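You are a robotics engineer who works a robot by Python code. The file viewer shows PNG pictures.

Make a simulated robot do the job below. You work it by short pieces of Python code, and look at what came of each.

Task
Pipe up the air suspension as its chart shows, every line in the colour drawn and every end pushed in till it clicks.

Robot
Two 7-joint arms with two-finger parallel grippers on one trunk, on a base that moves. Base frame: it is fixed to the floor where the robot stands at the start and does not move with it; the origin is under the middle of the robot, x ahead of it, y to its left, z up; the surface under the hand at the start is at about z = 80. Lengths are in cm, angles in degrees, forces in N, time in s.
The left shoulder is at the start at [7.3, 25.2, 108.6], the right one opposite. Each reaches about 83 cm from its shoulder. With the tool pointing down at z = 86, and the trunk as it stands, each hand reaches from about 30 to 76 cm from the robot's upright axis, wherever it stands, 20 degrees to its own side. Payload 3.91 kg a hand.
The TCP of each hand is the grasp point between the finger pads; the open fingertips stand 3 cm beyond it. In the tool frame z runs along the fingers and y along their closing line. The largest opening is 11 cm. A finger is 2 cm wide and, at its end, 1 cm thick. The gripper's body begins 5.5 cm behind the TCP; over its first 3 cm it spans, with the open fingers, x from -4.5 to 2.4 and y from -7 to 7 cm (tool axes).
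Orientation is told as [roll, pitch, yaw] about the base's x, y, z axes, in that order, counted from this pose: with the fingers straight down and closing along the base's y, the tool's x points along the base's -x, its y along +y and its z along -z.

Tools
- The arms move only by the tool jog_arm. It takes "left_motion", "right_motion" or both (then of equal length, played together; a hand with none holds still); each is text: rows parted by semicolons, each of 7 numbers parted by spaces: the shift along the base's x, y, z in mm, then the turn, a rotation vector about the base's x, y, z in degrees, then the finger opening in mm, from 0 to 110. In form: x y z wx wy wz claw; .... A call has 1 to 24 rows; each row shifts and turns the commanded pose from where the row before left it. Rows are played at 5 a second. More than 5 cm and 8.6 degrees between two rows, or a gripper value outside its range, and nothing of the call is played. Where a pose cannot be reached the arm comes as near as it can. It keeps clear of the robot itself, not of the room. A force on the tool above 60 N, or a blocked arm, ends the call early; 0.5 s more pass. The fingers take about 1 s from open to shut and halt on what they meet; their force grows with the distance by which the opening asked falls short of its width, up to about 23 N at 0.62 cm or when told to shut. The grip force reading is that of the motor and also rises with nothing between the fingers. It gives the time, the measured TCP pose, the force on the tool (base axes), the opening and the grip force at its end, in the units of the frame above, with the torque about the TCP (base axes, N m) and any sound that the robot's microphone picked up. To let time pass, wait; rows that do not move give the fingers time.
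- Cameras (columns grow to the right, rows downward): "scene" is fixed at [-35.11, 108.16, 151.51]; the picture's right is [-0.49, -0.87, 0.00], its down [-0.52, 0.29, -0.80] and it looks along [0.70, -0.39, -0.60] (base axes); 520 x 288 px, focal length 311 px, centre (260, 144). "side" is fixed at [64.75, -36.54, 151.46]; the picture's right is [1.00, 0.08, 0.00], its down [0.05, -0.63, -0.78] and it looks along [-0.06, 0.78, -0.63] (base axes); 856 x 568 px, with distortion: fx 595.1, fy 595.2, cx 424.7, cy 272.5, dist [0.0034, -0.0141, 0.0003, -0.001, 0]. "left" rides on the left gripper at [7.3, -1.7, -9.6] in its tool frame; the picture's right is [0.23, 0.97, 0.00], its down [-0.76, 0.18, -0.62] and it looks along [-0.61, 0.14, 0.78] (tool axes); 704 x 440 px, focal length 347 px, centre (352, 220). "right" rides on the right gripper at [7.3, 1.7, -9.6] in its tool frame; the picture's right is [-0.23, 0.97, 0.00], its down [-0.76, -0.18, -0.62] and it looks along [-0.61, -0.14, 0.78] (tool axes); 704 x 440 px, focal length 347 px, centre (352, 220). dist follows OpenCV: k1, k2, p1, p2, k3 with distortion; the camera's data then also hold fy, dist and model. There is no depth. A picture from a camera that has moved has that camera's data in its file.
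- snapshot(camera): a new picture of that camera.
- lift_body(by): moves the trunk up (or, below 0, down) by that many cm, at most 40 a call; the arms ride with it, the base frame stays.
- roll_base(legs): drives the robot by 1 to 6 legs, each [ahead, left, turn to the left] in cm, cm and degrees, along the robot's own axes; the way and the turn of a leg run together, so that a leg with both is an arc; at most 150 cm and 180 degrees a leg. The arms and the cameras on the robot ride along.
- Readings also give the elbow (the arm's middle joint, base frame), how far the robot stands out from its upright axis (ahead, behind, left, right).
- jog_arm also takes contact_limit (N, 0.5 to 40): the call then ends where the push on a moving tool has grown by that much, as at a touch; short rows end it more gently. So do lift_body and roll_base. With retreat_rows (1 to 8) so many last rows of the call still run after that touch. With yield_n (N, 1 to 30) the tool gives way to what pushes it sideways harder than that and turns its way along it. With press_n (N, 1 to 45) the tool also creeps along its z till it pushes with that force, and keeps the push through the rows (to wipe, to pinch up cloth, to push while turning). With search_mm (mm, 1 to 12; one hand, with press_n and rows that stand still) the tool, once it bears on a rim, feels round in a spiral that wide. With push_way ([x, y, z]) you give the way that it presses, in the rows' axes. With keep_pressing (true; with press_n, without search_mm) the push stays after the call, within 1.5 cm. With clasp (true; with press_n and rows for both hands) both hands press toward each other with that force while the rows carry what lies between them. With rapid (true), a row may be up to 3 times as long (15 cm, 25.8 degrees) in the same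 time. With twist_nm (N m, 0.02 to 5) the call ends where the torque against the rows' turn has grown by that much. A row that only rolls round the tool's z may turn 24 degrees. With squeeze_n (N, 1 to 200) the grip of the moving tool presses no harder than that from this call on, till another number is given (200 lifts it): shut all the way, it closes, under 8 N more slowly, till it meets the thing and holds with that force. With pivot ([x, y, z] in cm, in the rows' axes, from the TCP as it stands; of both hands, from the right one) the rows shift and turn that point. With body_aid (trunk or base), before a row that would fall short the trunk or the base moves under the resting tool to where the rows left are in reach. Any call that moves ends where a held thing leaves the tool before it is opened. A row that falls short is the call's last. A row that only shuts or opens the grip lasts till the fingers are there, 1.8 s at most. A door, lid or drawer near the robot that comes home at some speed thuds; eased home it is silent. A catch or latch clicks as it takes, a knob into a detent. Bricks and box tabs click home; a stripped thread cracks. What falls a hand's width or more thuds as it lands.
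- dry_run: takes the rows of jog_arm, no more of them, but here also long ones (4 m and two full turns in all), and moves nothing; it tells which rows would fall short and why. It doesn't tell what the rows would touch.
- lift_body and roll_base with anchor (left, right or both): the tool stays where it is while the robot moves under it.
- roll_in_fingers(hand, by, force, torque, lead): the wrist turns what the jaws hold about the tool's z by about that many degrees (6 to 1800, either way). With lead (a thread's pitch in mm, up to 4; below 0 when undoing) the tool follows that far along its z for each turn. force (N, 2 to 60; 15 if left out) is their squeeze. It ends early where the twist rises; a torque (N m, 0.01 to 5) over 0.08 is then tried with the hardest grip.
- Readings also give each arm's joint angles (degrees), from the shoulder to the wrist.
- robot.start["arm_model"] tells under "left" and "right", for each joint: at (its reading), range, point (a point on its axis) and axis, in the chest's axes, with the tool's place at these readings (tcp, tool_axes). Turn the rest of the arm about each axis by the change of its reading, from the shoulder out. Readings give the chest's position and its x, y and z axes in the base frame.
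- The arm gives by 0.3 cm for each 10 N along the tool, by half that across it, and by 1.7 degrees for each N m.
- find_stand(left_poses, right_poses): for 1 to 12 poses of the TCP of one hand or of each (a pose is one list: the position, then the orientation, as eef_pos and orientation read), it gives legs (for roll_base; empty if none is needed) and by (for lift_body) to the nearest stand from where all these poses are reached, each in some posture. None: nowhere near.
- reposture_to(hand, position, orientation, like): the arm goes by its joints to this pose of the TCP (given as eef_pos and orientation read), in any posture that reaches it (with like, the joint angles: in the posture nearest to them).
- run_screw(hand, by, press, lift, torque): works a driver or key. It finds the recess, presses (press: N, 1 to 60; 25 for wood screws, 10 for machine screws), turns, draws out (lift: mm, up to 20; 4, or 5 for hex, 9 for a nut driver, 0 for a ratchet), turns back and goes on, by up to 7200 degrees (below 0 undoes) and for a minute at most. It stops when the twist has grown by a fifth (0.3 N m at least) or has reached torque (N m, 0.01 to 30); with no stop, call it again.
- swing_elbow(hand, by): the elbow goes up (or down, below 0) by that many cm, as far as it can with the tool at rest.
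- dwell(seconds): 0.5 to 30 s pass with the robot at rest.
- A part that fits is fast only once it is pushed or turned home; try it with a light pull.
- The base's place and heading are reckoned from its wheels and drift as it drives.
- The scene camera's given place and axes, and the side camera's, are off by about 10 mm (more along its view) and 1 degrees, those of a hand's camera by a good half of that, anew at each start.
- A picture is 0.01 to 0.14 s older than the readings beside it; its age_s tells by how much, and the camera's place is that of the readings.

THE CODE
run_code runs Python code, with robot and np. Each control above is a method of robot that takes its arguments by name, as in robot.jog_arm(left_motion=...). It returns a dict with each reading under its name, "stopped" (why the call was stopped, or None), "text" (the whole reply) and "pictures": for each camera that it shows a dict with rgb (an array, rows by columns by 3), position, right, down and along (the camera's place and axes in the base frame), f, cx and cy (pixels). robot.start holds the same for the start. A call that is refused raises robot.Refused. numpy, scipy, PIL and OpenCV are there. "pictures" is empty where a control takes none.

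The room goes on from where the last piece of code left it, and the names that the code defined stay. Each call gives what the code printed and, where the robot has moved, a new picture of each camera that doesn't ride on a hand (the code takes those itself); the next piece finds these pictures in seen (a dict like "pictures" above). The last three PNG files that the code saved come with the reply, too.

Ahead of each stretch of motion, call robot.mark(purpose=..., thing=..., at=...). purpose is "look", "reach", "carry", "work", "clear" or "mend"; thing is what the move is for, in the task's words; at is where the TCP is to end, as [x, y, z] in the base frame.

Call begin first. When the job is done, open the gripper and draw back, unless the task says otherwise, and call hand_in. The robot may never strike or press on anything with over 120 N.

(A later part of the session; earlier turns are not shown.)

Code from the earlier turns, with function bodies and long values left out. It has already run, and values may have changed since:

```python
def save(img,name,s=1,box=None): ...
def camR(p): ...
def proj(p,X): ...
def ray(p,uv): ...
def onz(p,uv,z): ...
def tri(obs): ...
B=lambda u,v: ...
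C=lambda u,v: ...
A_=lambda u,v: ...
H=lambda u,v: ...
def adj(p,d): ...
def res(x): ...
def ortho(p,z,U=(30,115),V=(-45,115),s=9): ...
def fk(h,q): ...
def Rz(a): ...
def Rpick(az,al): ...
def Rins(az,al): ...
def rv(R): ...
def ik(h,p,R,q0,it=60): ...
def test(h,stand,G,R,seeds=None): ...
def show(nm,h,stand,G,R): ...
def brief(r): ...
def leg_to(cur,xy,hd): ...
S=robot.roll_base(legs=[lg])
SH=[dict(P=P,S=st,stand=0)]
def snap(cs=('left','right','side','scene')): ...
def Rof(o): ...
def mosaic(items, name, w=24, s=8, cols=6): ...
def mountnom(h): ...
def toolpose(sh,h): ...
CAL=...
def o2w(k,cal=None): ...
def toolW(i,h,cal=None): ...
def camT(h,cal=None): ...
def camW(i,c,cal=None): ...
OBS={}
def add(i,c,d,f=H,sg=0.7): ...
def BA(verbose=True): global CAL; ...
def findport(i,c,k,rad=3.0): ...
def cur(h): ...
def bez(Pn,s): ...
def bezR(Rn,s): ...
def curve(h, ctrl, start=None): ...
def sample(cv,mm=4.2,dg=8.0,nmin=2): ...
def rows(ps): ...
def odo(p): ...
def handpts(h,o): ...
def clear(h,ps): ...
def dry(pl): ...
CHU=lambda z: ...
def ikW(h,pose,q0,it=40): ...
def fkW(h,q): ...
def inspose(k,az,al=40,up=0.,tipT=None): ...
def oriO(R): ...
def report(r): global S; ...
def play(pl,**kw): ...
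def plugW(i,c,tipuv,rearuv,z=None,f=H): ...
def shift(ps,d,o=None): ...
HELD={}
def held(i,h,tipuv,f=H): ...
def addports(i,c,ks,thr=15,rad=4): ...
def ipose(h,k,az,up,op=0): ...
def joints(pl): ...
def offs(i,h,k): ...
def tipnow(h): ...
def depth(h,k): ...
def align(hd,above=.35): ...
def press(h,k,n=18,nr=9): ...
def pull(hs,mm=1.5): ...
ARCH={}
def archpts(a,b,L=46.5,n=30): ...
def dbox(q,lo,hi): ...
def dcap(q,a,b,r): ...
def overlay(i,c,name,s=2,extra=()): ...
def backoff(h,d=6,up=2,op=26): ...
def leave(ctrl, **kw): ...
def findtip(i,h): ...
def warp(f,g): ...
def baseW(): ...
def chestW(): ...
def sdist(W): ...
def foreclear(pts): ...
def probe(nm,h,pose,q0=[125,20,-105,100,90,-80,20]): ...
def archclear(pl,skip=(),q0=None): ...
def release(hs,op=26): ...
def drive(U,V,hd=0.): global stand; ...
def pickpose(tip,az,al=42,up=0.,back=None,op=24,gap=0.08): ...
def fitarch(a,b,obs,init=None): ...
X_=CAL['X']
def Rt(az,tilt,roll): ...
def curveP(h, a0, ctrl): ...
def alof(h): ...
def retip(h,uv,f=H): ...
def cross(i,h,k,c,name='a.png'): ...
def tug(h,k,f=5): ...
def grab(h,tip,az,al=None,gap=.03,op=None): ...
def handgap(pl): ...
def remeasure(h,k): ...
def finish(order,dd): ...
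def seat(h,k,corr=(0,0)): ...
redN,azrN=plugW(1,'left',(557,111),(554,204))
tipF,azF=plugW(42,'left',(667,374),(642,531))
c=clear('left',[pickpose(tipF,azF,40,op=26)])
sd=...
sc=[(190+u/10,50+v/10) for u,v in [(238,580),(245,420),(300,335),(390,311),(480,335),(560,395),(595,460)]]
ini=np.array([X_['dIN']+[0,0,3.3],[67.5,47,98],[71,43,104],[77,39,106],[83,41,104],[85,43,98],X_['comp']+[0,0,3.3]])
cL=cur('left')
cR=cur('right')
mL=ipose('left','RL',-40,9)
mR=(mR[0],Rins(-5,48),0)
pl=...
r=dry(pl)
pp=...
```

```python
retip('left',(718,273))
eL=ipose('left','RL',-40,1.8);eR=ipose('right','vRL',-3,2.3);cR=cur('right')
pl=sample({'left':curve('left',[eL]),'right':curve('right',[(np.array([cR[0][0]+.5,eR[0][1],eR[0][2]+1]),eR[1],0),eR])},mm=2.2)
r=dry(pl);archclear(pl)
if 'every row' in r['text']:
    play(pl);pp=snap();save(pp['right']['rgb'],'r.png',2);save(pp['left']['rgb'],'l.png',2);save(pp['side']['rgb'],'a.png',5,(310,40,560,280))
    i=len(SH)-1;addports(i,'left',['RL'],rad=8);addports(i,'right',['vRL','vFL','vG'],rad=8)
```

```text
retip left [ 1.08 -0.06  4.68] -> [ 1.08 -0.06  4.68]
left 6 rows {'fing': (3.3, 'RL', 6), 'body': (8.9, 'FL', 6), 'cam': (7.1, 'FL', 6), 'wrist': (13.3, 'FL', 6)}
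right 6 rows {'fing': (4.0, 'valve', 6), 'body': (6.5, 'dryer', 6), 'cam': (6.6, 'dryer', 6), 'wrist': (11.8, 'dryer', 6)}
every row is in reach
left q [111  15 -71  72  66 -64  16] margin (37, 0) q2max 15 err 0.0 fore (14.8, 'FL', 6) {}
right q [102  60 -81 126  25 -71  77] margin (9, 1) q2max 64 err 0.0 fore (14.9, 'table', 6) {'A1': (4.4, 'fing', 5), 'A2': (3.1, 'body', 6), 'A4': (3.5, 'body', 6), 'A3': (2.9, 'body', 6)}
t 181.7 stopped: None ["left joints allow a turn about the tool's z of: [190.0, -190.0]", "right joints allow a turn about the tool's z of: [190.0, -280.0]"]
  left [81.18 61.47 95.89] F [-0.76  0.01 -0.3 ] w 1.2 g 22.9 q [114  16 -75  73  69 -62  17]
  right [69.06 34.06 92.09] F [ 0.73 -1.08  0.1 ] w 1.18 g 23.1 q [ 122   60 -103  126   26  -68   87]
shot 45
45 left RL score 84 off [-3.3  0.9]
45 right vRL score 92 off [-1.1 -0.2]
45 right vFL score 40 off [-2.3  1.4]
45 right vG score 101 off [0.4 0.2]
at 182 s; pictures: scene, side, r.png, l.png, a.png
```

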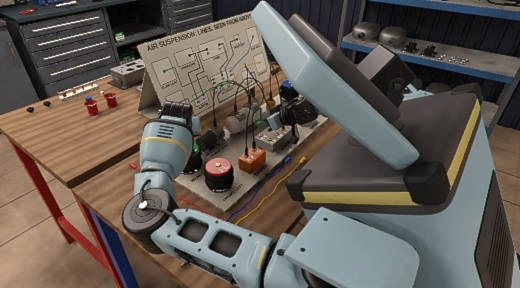

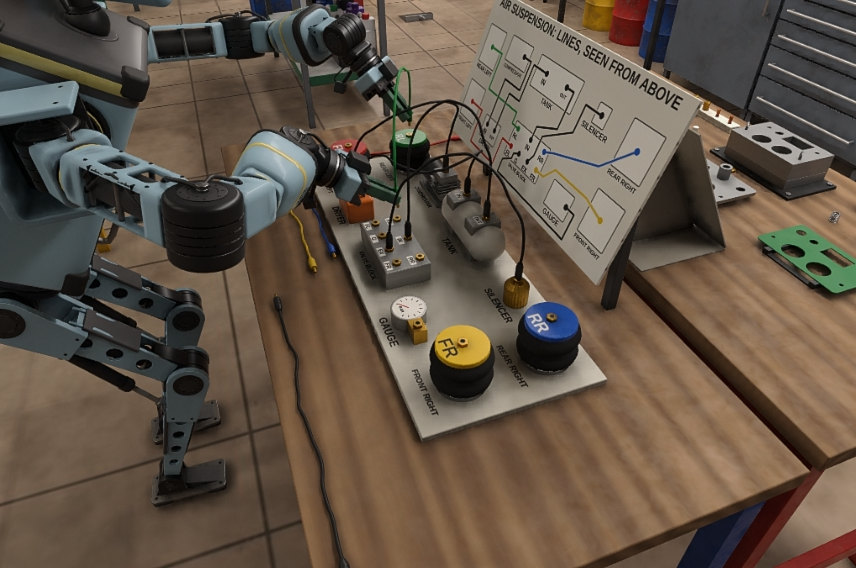

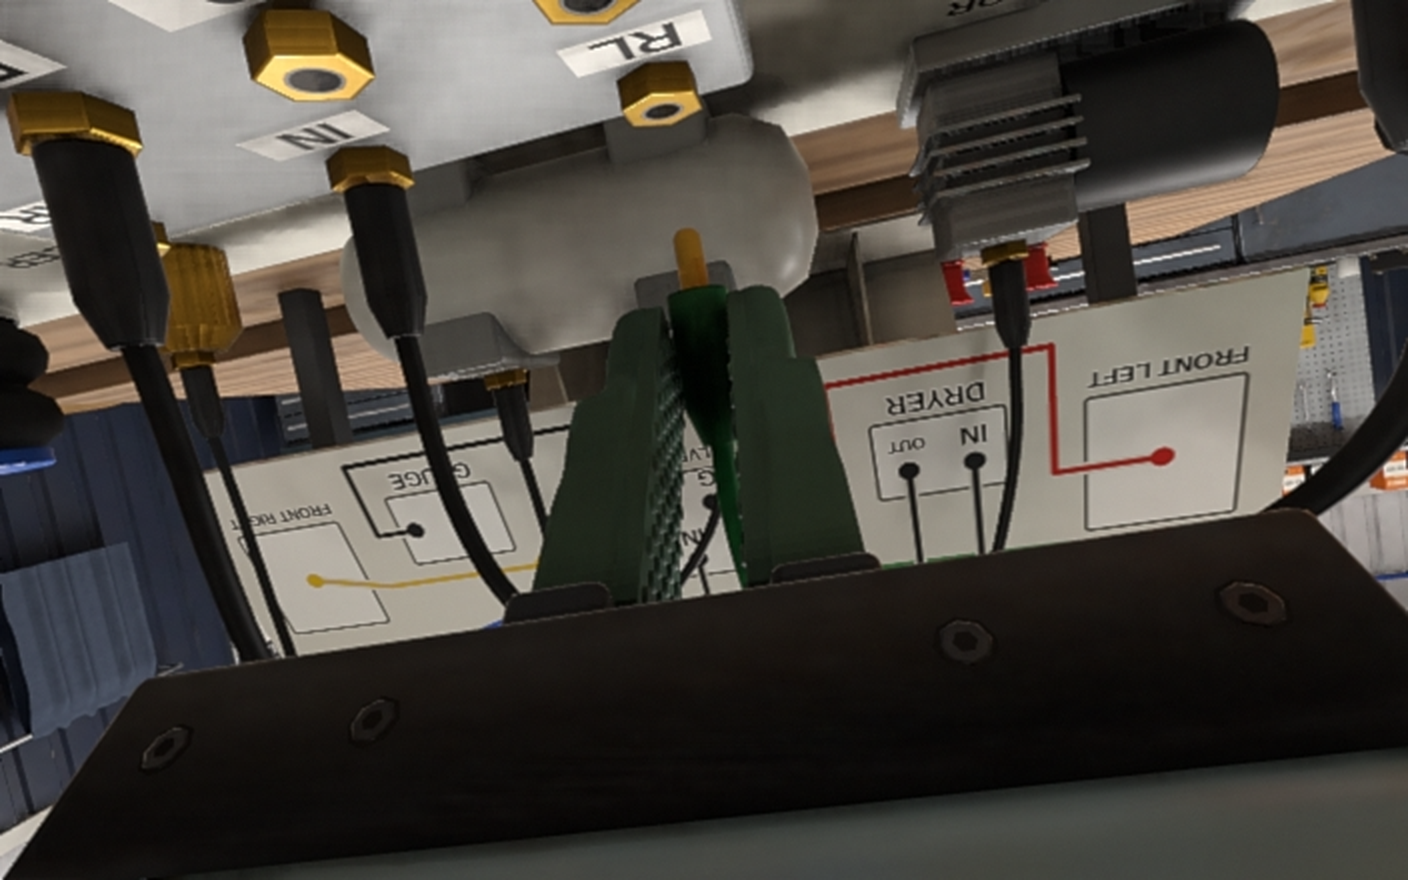

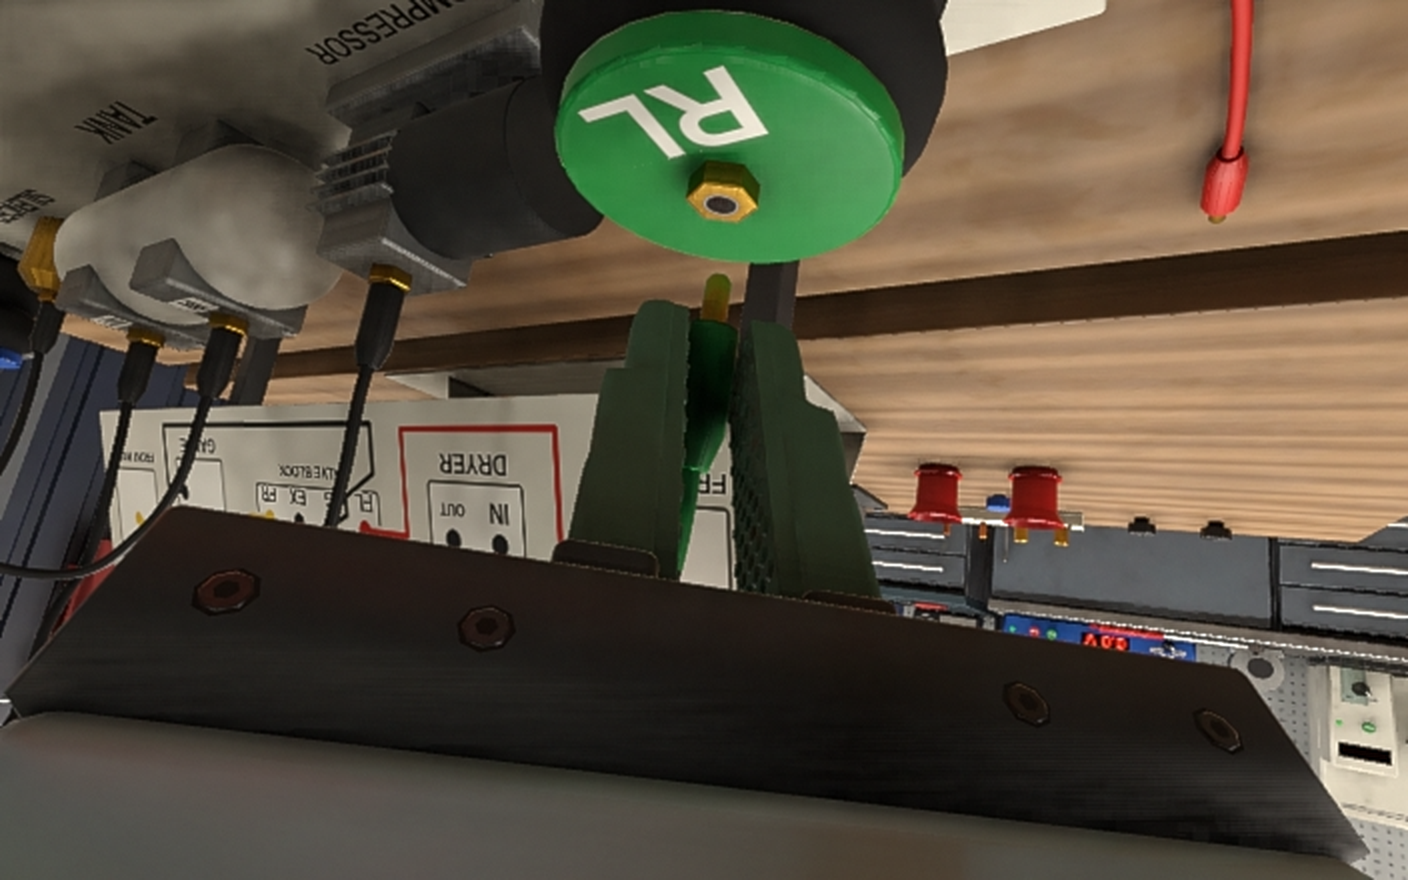

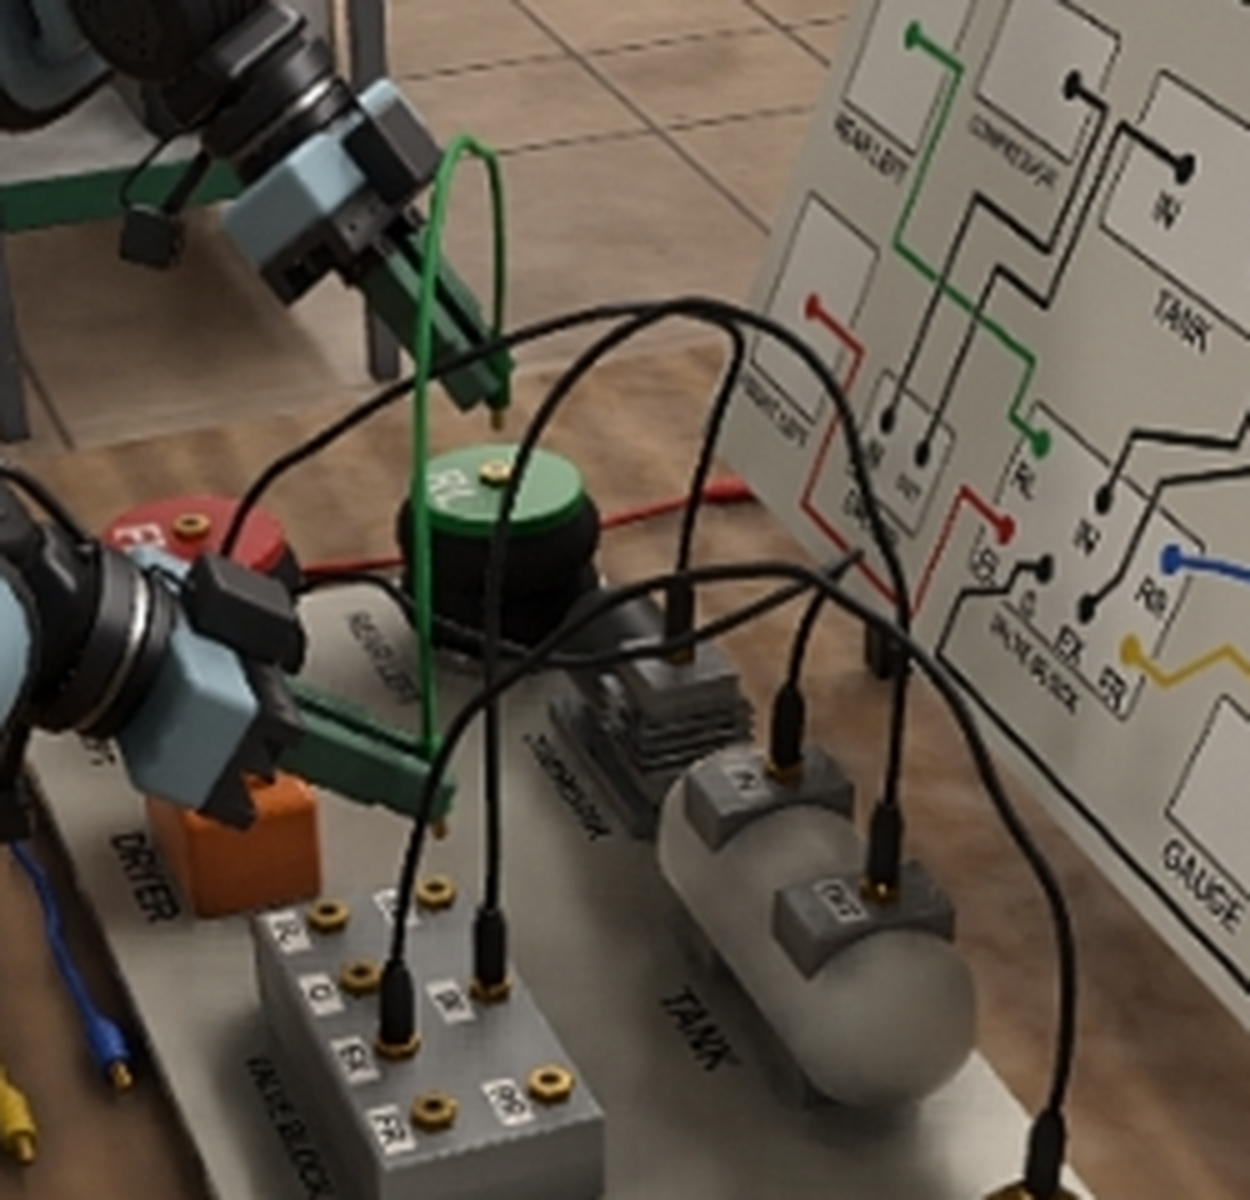

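```python
OBS[(45,'right')].pop('vFL');BA()
dR=offs(45,'right','vRL');dL=offs(45,'left','RL')
def sideavg(n=6):
    return np.mean([robot.snapshot(camera='side')['pictures']['side']['rgb'].astype(float) for _ in range(n)],0).astype(np.uint8)
sv=sideavg();it=[cross(45,'right','vRL','side'),cross(45,'left','RL','side')];it=[(a,sv,c,d) for a,b,c,d in it]
mosaic(it,'a.png',w=30,s=20,cols=2)
```

```text
rms 0.49 fg [0.98 2.93 0.1 ]
left [ 0.25 -0.11 -0.62  0.39  0.74  0.21] [0.03 0.02 0.04 0.06 0.08 0.06]
right [ 0.02 -0.2  -0.15 -0.43 -0.22 -0.63] [0.03 0.02 0.03 0.06 0.09 0.05]
stand 4 [-0.13  2.13 -0.01  0.93] [0.07 0.07 0.03 0.12]
stand 5 [-0.11  2.3   0.01  0.92] [0.09 0.07 0.04 0.13]
out: []
right vRL port [71.17 33.94 85.84] seen [71.15 33.93 85.84] tip [71.24 33.95 88.15] delta [-0.08 -0.02 -2.31] axis [ 0. -0. -1.]
left RL port [82.72 59.92 89.83] seen [82.73 59.91 89.83] tip [82.81 60.04 91.54] delta [-0.09 -0.13 -1.71] axis [ 0.  0. -1.]
at 182 s; pictures: a.png
```

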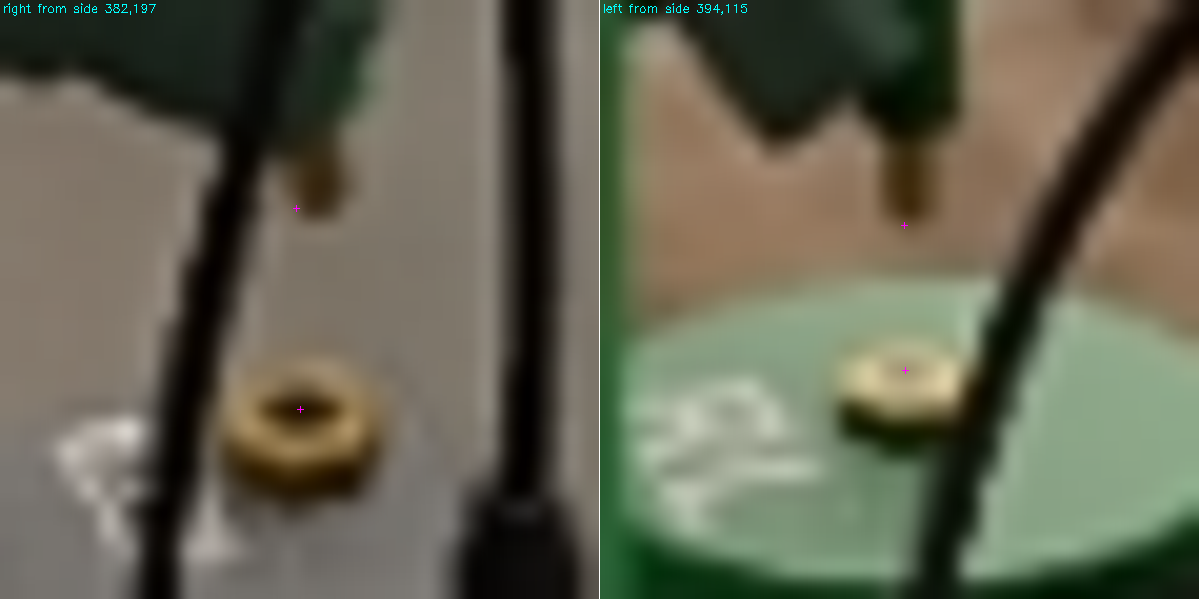

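```python
def axisview(i,h,rgb,c='side',w=50):
    p,R=toolW(i,h);q=camW(i,c);pts=[proj(q,p+R@(HELD[h]['tip']-s*HELD[h]['d']))[0] for s in(0,1.3,3.7,4.55,7)]
    return (h,rgb,pts[2],pts)
mosaic([axisview(45,'right',sv),axisview(45,'left',sv),axisview(44,'right',SH[44]['P']['side']['rgb'])],'a.png',w=44,s=11,cols=3)
```

```text
at 182 s; pictures: a.png
```

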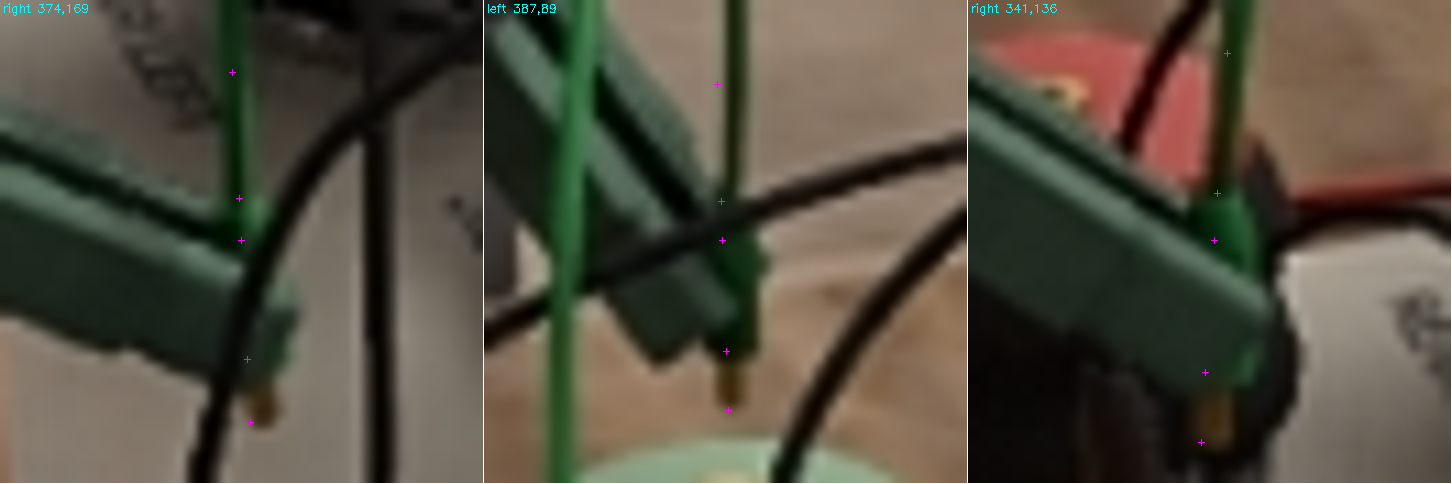

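```python
def sidefix(i,h,du,c='side'):
    p,R=toolW(i,h);q=camW(i,c);t=HELD[h]['tip'];r_=t-camT(h)['position'];r_/=np.linalg.norm(r_)
    g=(proj(q,p+R@(t+.1*r_))[0,0]-proj(q,p+R@t)[0,0])/.1;HELD[h]['tip']=t+r_*du/g;print('sidefix',h,round(du/g,2))
sidefix(45,'right',1.05);sidefix(45,'left',.15)
dR=offs(45,'right','vRL');dL=offs(45,'left','RL')
ok=finish([('left','RL'),('right','vRL')],{'right':dR,'left':dL});print(ok)
pp=snap();save(pp['right']['rgb'],'r.png',1.5);save(pp['left']['rgb'],'l.png',1.5)
```

```text
sidefix right 0.21
sidefix left 0.04
right vRL port [71.17 33.94 85.84] seen [71.15 33.93 85.84] tip [71.44 33.92 88.1 ] delta [-0.29  0.01 -2.27] axis [ 0. -0. -1.]
left RL port [82.72 59.92 89.83] seen [82.73 59.91 89.83] tip [82.84 60.02 91.53] delta [-0.12 -0.11 -1.69] axis [ 0.  0. -1.]
t 182.6 stopped: None ["left joints allow a turn about the tool's z of: [190.0, -190.0]", "right joints allow a turn about the tool's z of: [180.0, -290.0]"]
  left [81.04 61.38 94.54] F [-0.23  0.21 -0.9 ] w 1.2 g 22.9 q [112  16 -75  73  68 -61  17]
  right [68.54 34.03 90.11] F [ 0.18 -0.08 -0.8 ] w 1.18 g 23.2 q [ 120   60 -105  126   22  -67   89]
shot 46
  remeasure left RL score 69 by reading [ 0.03 -0.01 -0.39] corr [-0.01 -0.03]
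t 185.2 stopped: None ["left joints allow a turn about the tool's z of: [190.0, -190.0]", 'heard: snap']
  left [80.91 61.49 92.61] F [-1.39  0.83 21.2 ] w 1.2 g 22.8 q [110  16 -76  74  65 -58  18]
  right [68.58 34.08 90.35] F [-0.04 -0.09 -0.8 ] w 1.18 g 23.4 q [ 120   60 -105  126   22  -67   89]
  tip - port RL [-0.06  0.03 -1.45]
  mean F [-1.99, 0.19, 12.6]
  SNAP
t 186.3 stopped: None ["left joints allow a turn about the tool's z of: [190.0, -190.0]"]
  left [81.12 61.26 92.76] F [-1.04 -0.64 -8.6 ] w 1.2 g 22.5 q [111  16 -76  73  66 -60  18]
  right [68.6  33.93 90.17] F [-0.01  0.22 -0.2 ] w 1.18 g 23.4 q [ 121   60 -105  126   22  -67   89]
  tip - port RL [ 0.05 -0.08 -1.39]
  PULL -6.36 held
shot 47
  remeasure right vRL score 63 by reading [ 0.01  0.11 -0.36] corr [0.01 0.09]
t 186.8 stopped: None ["right joints allow a turn about the tool's z of: [180.0, -290.0]"]
  left [80.98 61.26 92.76] F [-2.2  -0.78 -9.6 ] w 1.2 g 22.7 q [111  16 -76  73  66 -60  18]
  right [68.64 34.15 89.97] F [-0.26  0.66 -0.3 ] w 1.18 g 22.7 q [ 120   59 -105  126   22  -67   90]
t 189.4 stopped: None ["right joints allow a turn about the tool's z of: [180.0, -290.0]", 'heard: snap']
  left [81.   61.38 92.94] F [ 2.21 -1.19 -7.4 ] w 1.2 g 22.9 q [111  16 -76  73  66 -60  18]
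  right [68.69 33.97 88.29] F [-1.84 -1.71 21.1 ] w 1.18 g 23.0 q [ 117   59 -105  125   16  -67   92]
  tip - port vRL [ 0.15 -0.11 -1.46]
  mean F [-1.59, -2.45, 13.74]
  SNAP
t 190.5 stopped: None ["right joints allow a turn about the tool's z of: [180.0, -290.0]"]
  left [81.02 61.38 92.95] F [-1.72 -0.45 -7.1 ] w 1.2 g 23.1 q [111  16 -75  73  66 -60  18]
  right [68.84 34.08 88.35] F [ 2.82  0.95 -4.  ] w 1.18 g 22.7 q [ 117   59 -105  125   20  -66   90]
  tip - port vRL [ 0.16  0.01 -1.49]
  PULL -3.48 held
True
shot 48
at 191 s; pictures: scene, side, r.png, l.png
```

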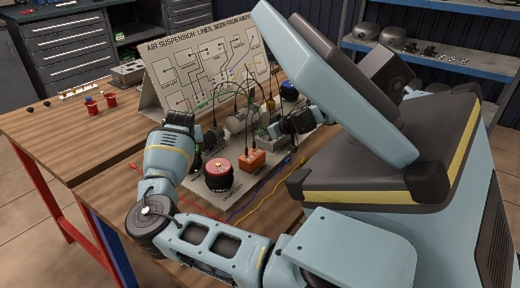

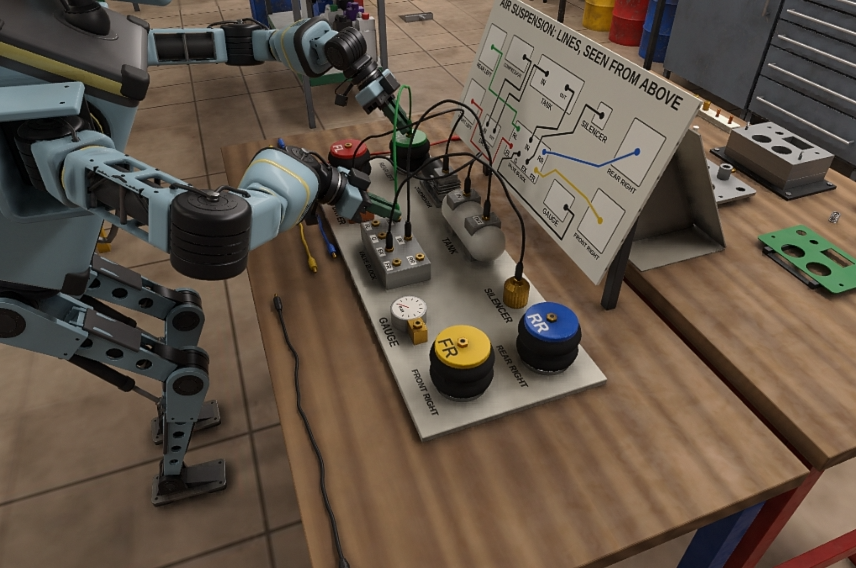

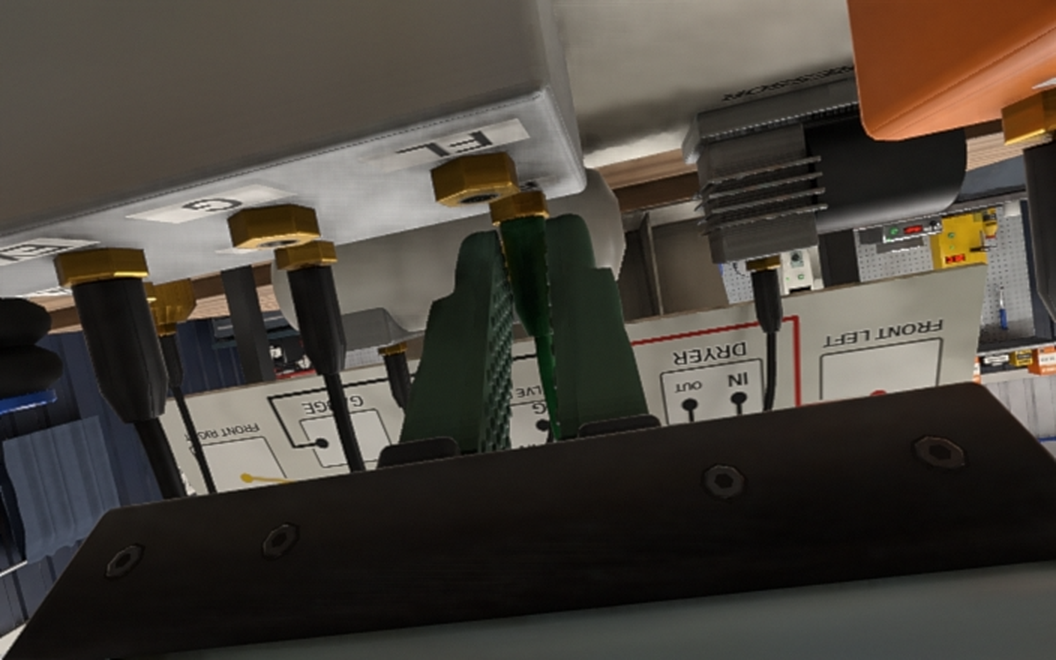

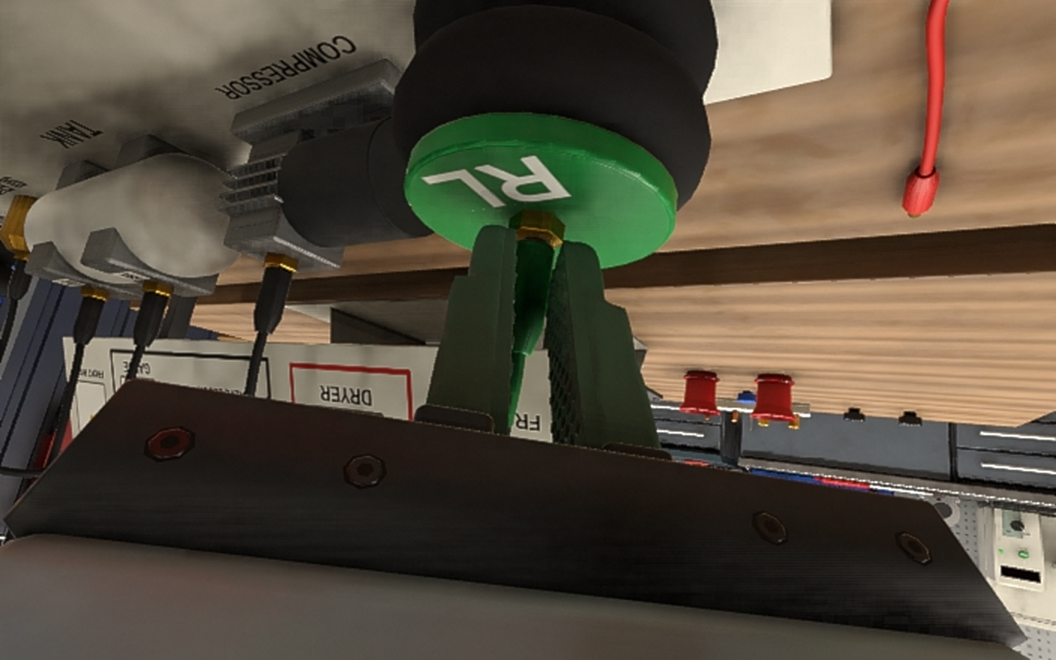

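```python
ARCH['G']=archpts('RL','vRL')
release(['left','right'])
hR=pickpose(CAL['X']['redN'],azrN,56,up=3,op=24);sL=(np.array([80,93,100.]),Rpick(50,62),28)
cl=curve('left',[backoff('left',14,5),(np.array([76,86,102.]),Rins(-70,5),28),sL])
cr=curve('right',[(backoff('right',9,2)[0],Rins(-3,50),26),(np.array([56,42,98.]),Rins(0,15),24),(hR[0]+[0,-4,12],Rpick(azrN,75),24),hR])
pl=sample({'left':warp(cl,lambda s:1-(1-s)**1.5),'right':cr})
r=dry(pl);archclear(pl,skip=['G']);handgap(pl)
robot.mark(purpose='reach',thing='near end of the red line',at=odo(hR[0]-[0,0,3]))
if 'every row' in r['text']:
    play(pl);pp=snap();save(pp['right']['rgb'],'r.png',2);save(pp['side']['rgb'],'a.png',5,(310,60,560,290))
```

```text
t 191.6 stopped: None ["left joints allow a turn about the tool's z of: [190.0, -190.0]", "right joints allow a turn about the tool's z of: [180.0, -290.0]"]
  left [81.03 61.3  92.95] F [ 0.49  0.11 -0.1 ] w 2.59 g 0.1 q [111  16 -75  73  66 -60  18]
  right [68.7  34.28 88.58] F [0.18 0.9  0.  ] w 2.56 g 0.2 q [ 117   59 -105  124   20  -66   90]
left 17 rows {'fing': (0.4, 'RL', 0), 'body': (6.0, 'FL', 0), 'cam': (4.2, 'FL', 0), 'wrist': (10.4, 'FL', 0)}
right 17 rows {'fing': (0.5, 'valve', 0), 'body': (3.0, 'dryer', 0), 'cam': (5.0, 'table', 0), 'wrist': (8.1, 'FL', 17)}
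every row is in reach
left q [132  34 -94  72  70 -93 -94] margin (18, 12) q2max 35 err 0.0 fore (12.5, 'FL', 0) {'G': (2.6, 'body', 0)}
right q [113  -5 -92  72 116 -96  75] margin (8, 4) q2max 62 err 0.0 fore (6.3, 'FL', 17) {'A1': (3.9, 'fing', 0), 'A2': (1.6, 'body', 0), 'A4': (3.0, 'body', 0), 'A3': (4.5, 'body', 0), 'G': (4.9, 'body', 0)}
gap between arms [17, 18, 20, 23, 24, 26, 26, 26, 26, 26, 25, 24, 22, 19, 16, 13, 12, 12]
t 195.5 stopped: None ["left joints allow a turn about the tool's z of: [80.0, -290.0]", "right joints allow a turn about the tool's z of: [110.0, -250.0]"]
  left [ 80.01  93.04 100.15] F [ 0.39 -0.61  0.4 ] w 2.78 g 0.1 q [130  34 -92  71  68 -94 -95]
  right [50.94 69.99 86.2 ] F [ 0.16  0.37 -0.3 ] w 2.46 g 0.0 q [113  -4 -92  73 116 -96  75]
shot 49
at 195 s; pictures: scene, side, r.png, a.png
```

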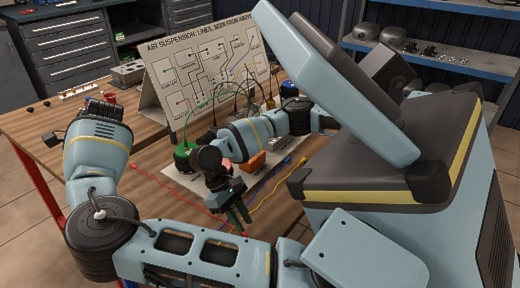

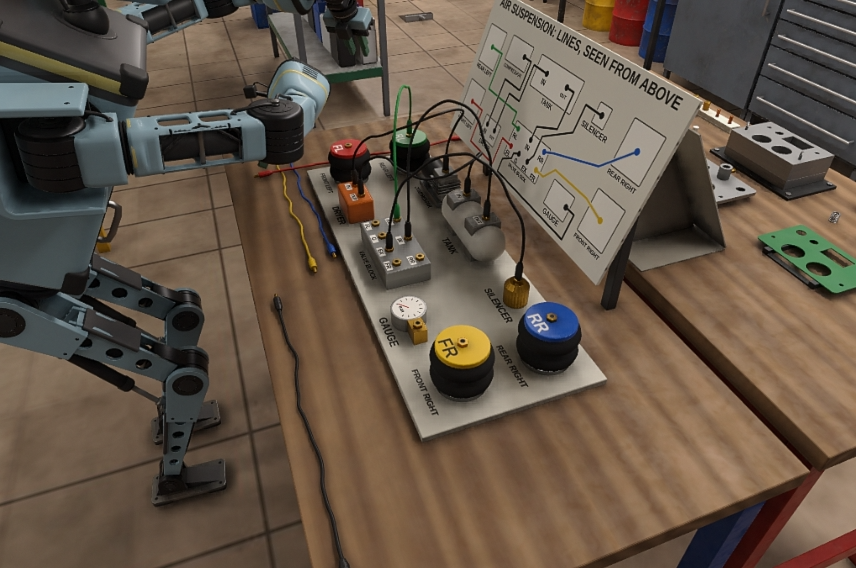

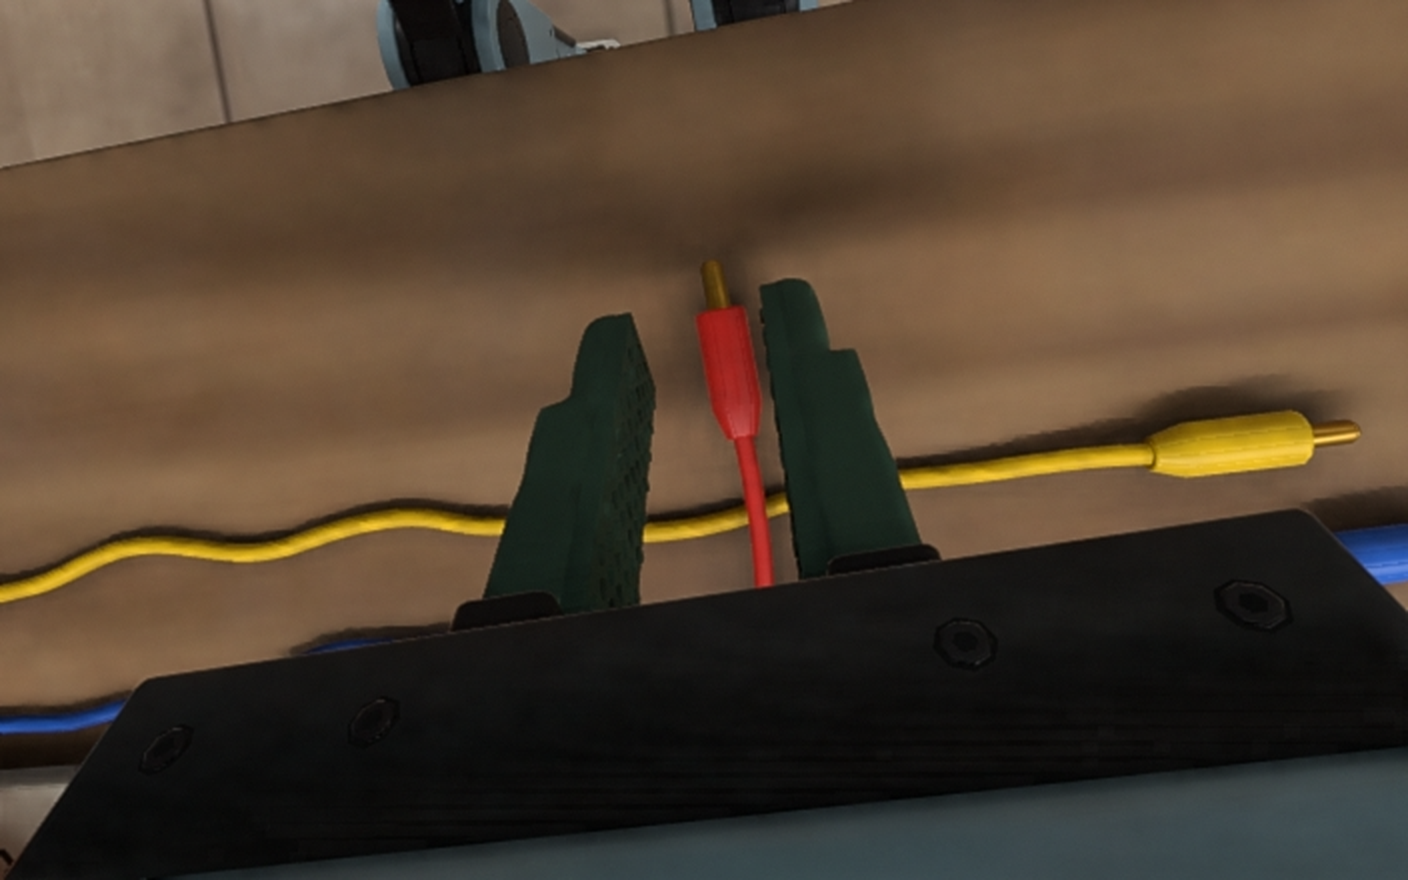

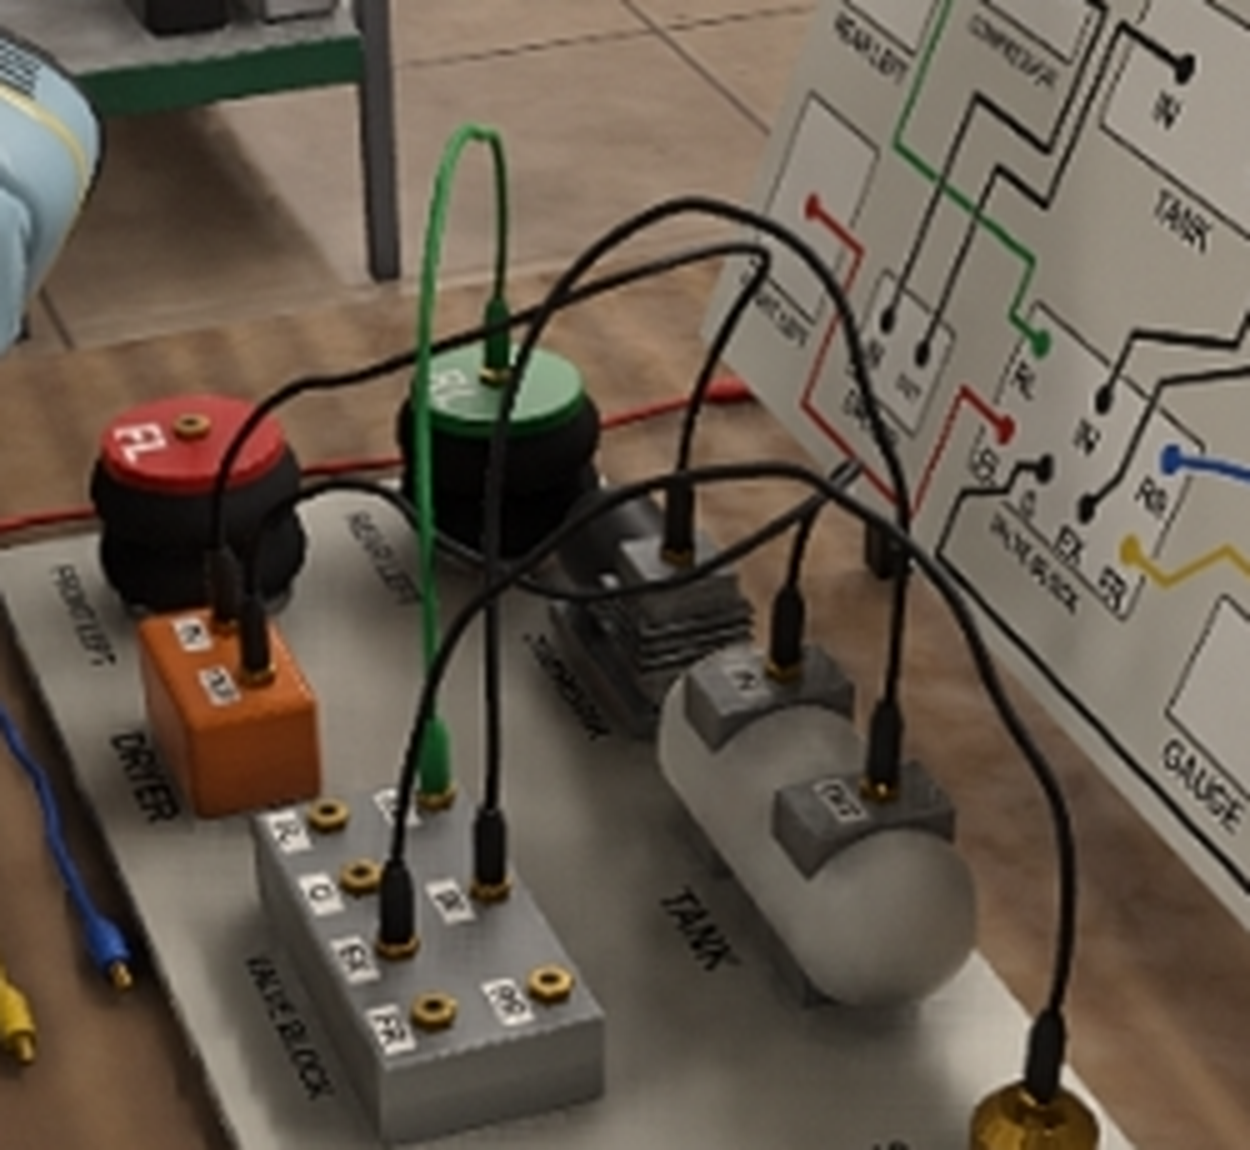

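```python
add(49,'right',dict(redN=(709,261),yelL=(1361,429)))
tipN,azN=plugW(49,'right',(709,261),(744,438))
grab('right',tipN,azN,56,gap=.08)
pp=snap(['right']);save(pp['right']['rgb'],'r.png',2)
c=cur('right');hold=(np.array([47.,72.5,92.]),Rpick(180,90),0)
hL=pickpose([96.3,70.9,80],-14,40,up=5,op=30)
pl=sample({'right':warp(curve('right',[shift(c,[-.5,0,6],0),hold]),lambda s:min(1,s*1.5)),'left':curve('left',[(np.array([88,84,98.]),Rpick(10,48),30),shift(hL,[0,2,5]),hL])})
r=dry(pl);archclear(pl);handgap(pl)
robot.mark(purpose='reach',thing='far end of the red line',at=odo(hL[0]-[0,0,5]))
cc_=clear('left',pl['left'])
if 'every row' in r['text'] and S['right_gripper_width']>1.0 and min(v[0] for v in cc_.values())>1.5:
    play(pl);pp=snap();save(pp['left']['rgb'],'l.png',2)
```

```text
plug [47.17 69.87 80.71] len 4.53 az -176.0
t 197.1 stopped: None ["right joints allow a turn about the tool's z of: [110.0, -240.0]"]
  left [ 80.01  93.01 100.13] F [ 0.41 -0.07  0.6 ] w 2.78 g 0.0 q [130  34 -92  71  68 -94 -95]
  right [51.11 70.08 83.33] F [0.58 0.07 0.6 ] w 1.17 g 23.4 q [110  -6 -93  70 113 -95  72]
shot 50
right 11 rows {'fing': (0.3, 'table', 0), 'body': (4.6, 'FL', 0), 'cam': (14.5, 'table', 0), 'wrist': (5.7, 'FL', 0)}
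left 11 rows {'fing': (5.2, 'table', 11), 'body': (2.5, 'RL', 11), 'cam': (12.9, 'RL', 11), 'wrist': (7.7, 'RL', 11)}
every row is in reach
right q [128  -6 -92  99  97 -86 104] margin (17, 0) q2max 0 err 0.0 fore (4.1, 'FL', 0) {}
left q [ 113   14  -91   51   57  -39 -141] margin (21, 0) q2max 34 err 0.0 fore (11.2, 'RL', 11) {}
gap between arms [14, 13, 11, 9, 8, 7, 6, 6, 8, 7, 6, 5]
t 199.7 stopped: None ["left joints allow a turn about the tool's z of: [40.0, -290.0]", "right joints allow a turn about the tool's z of: [70.0, -270.0]"]
  left [92.23 72.06 87.86] F [-0.06  0.36  0.4 ] w 2.96 g 0.1 q [ 114   14  -94   51   59  -38 -140]
  right [46.9  72.65 91.85] F [-0.11  0.49 -0.7 ] w 1.17 g 22.9 q [130  -6 -94  99  99 -84 104]
shot 51
at 200 s; pictures: scene, side, r.png, l.png
```

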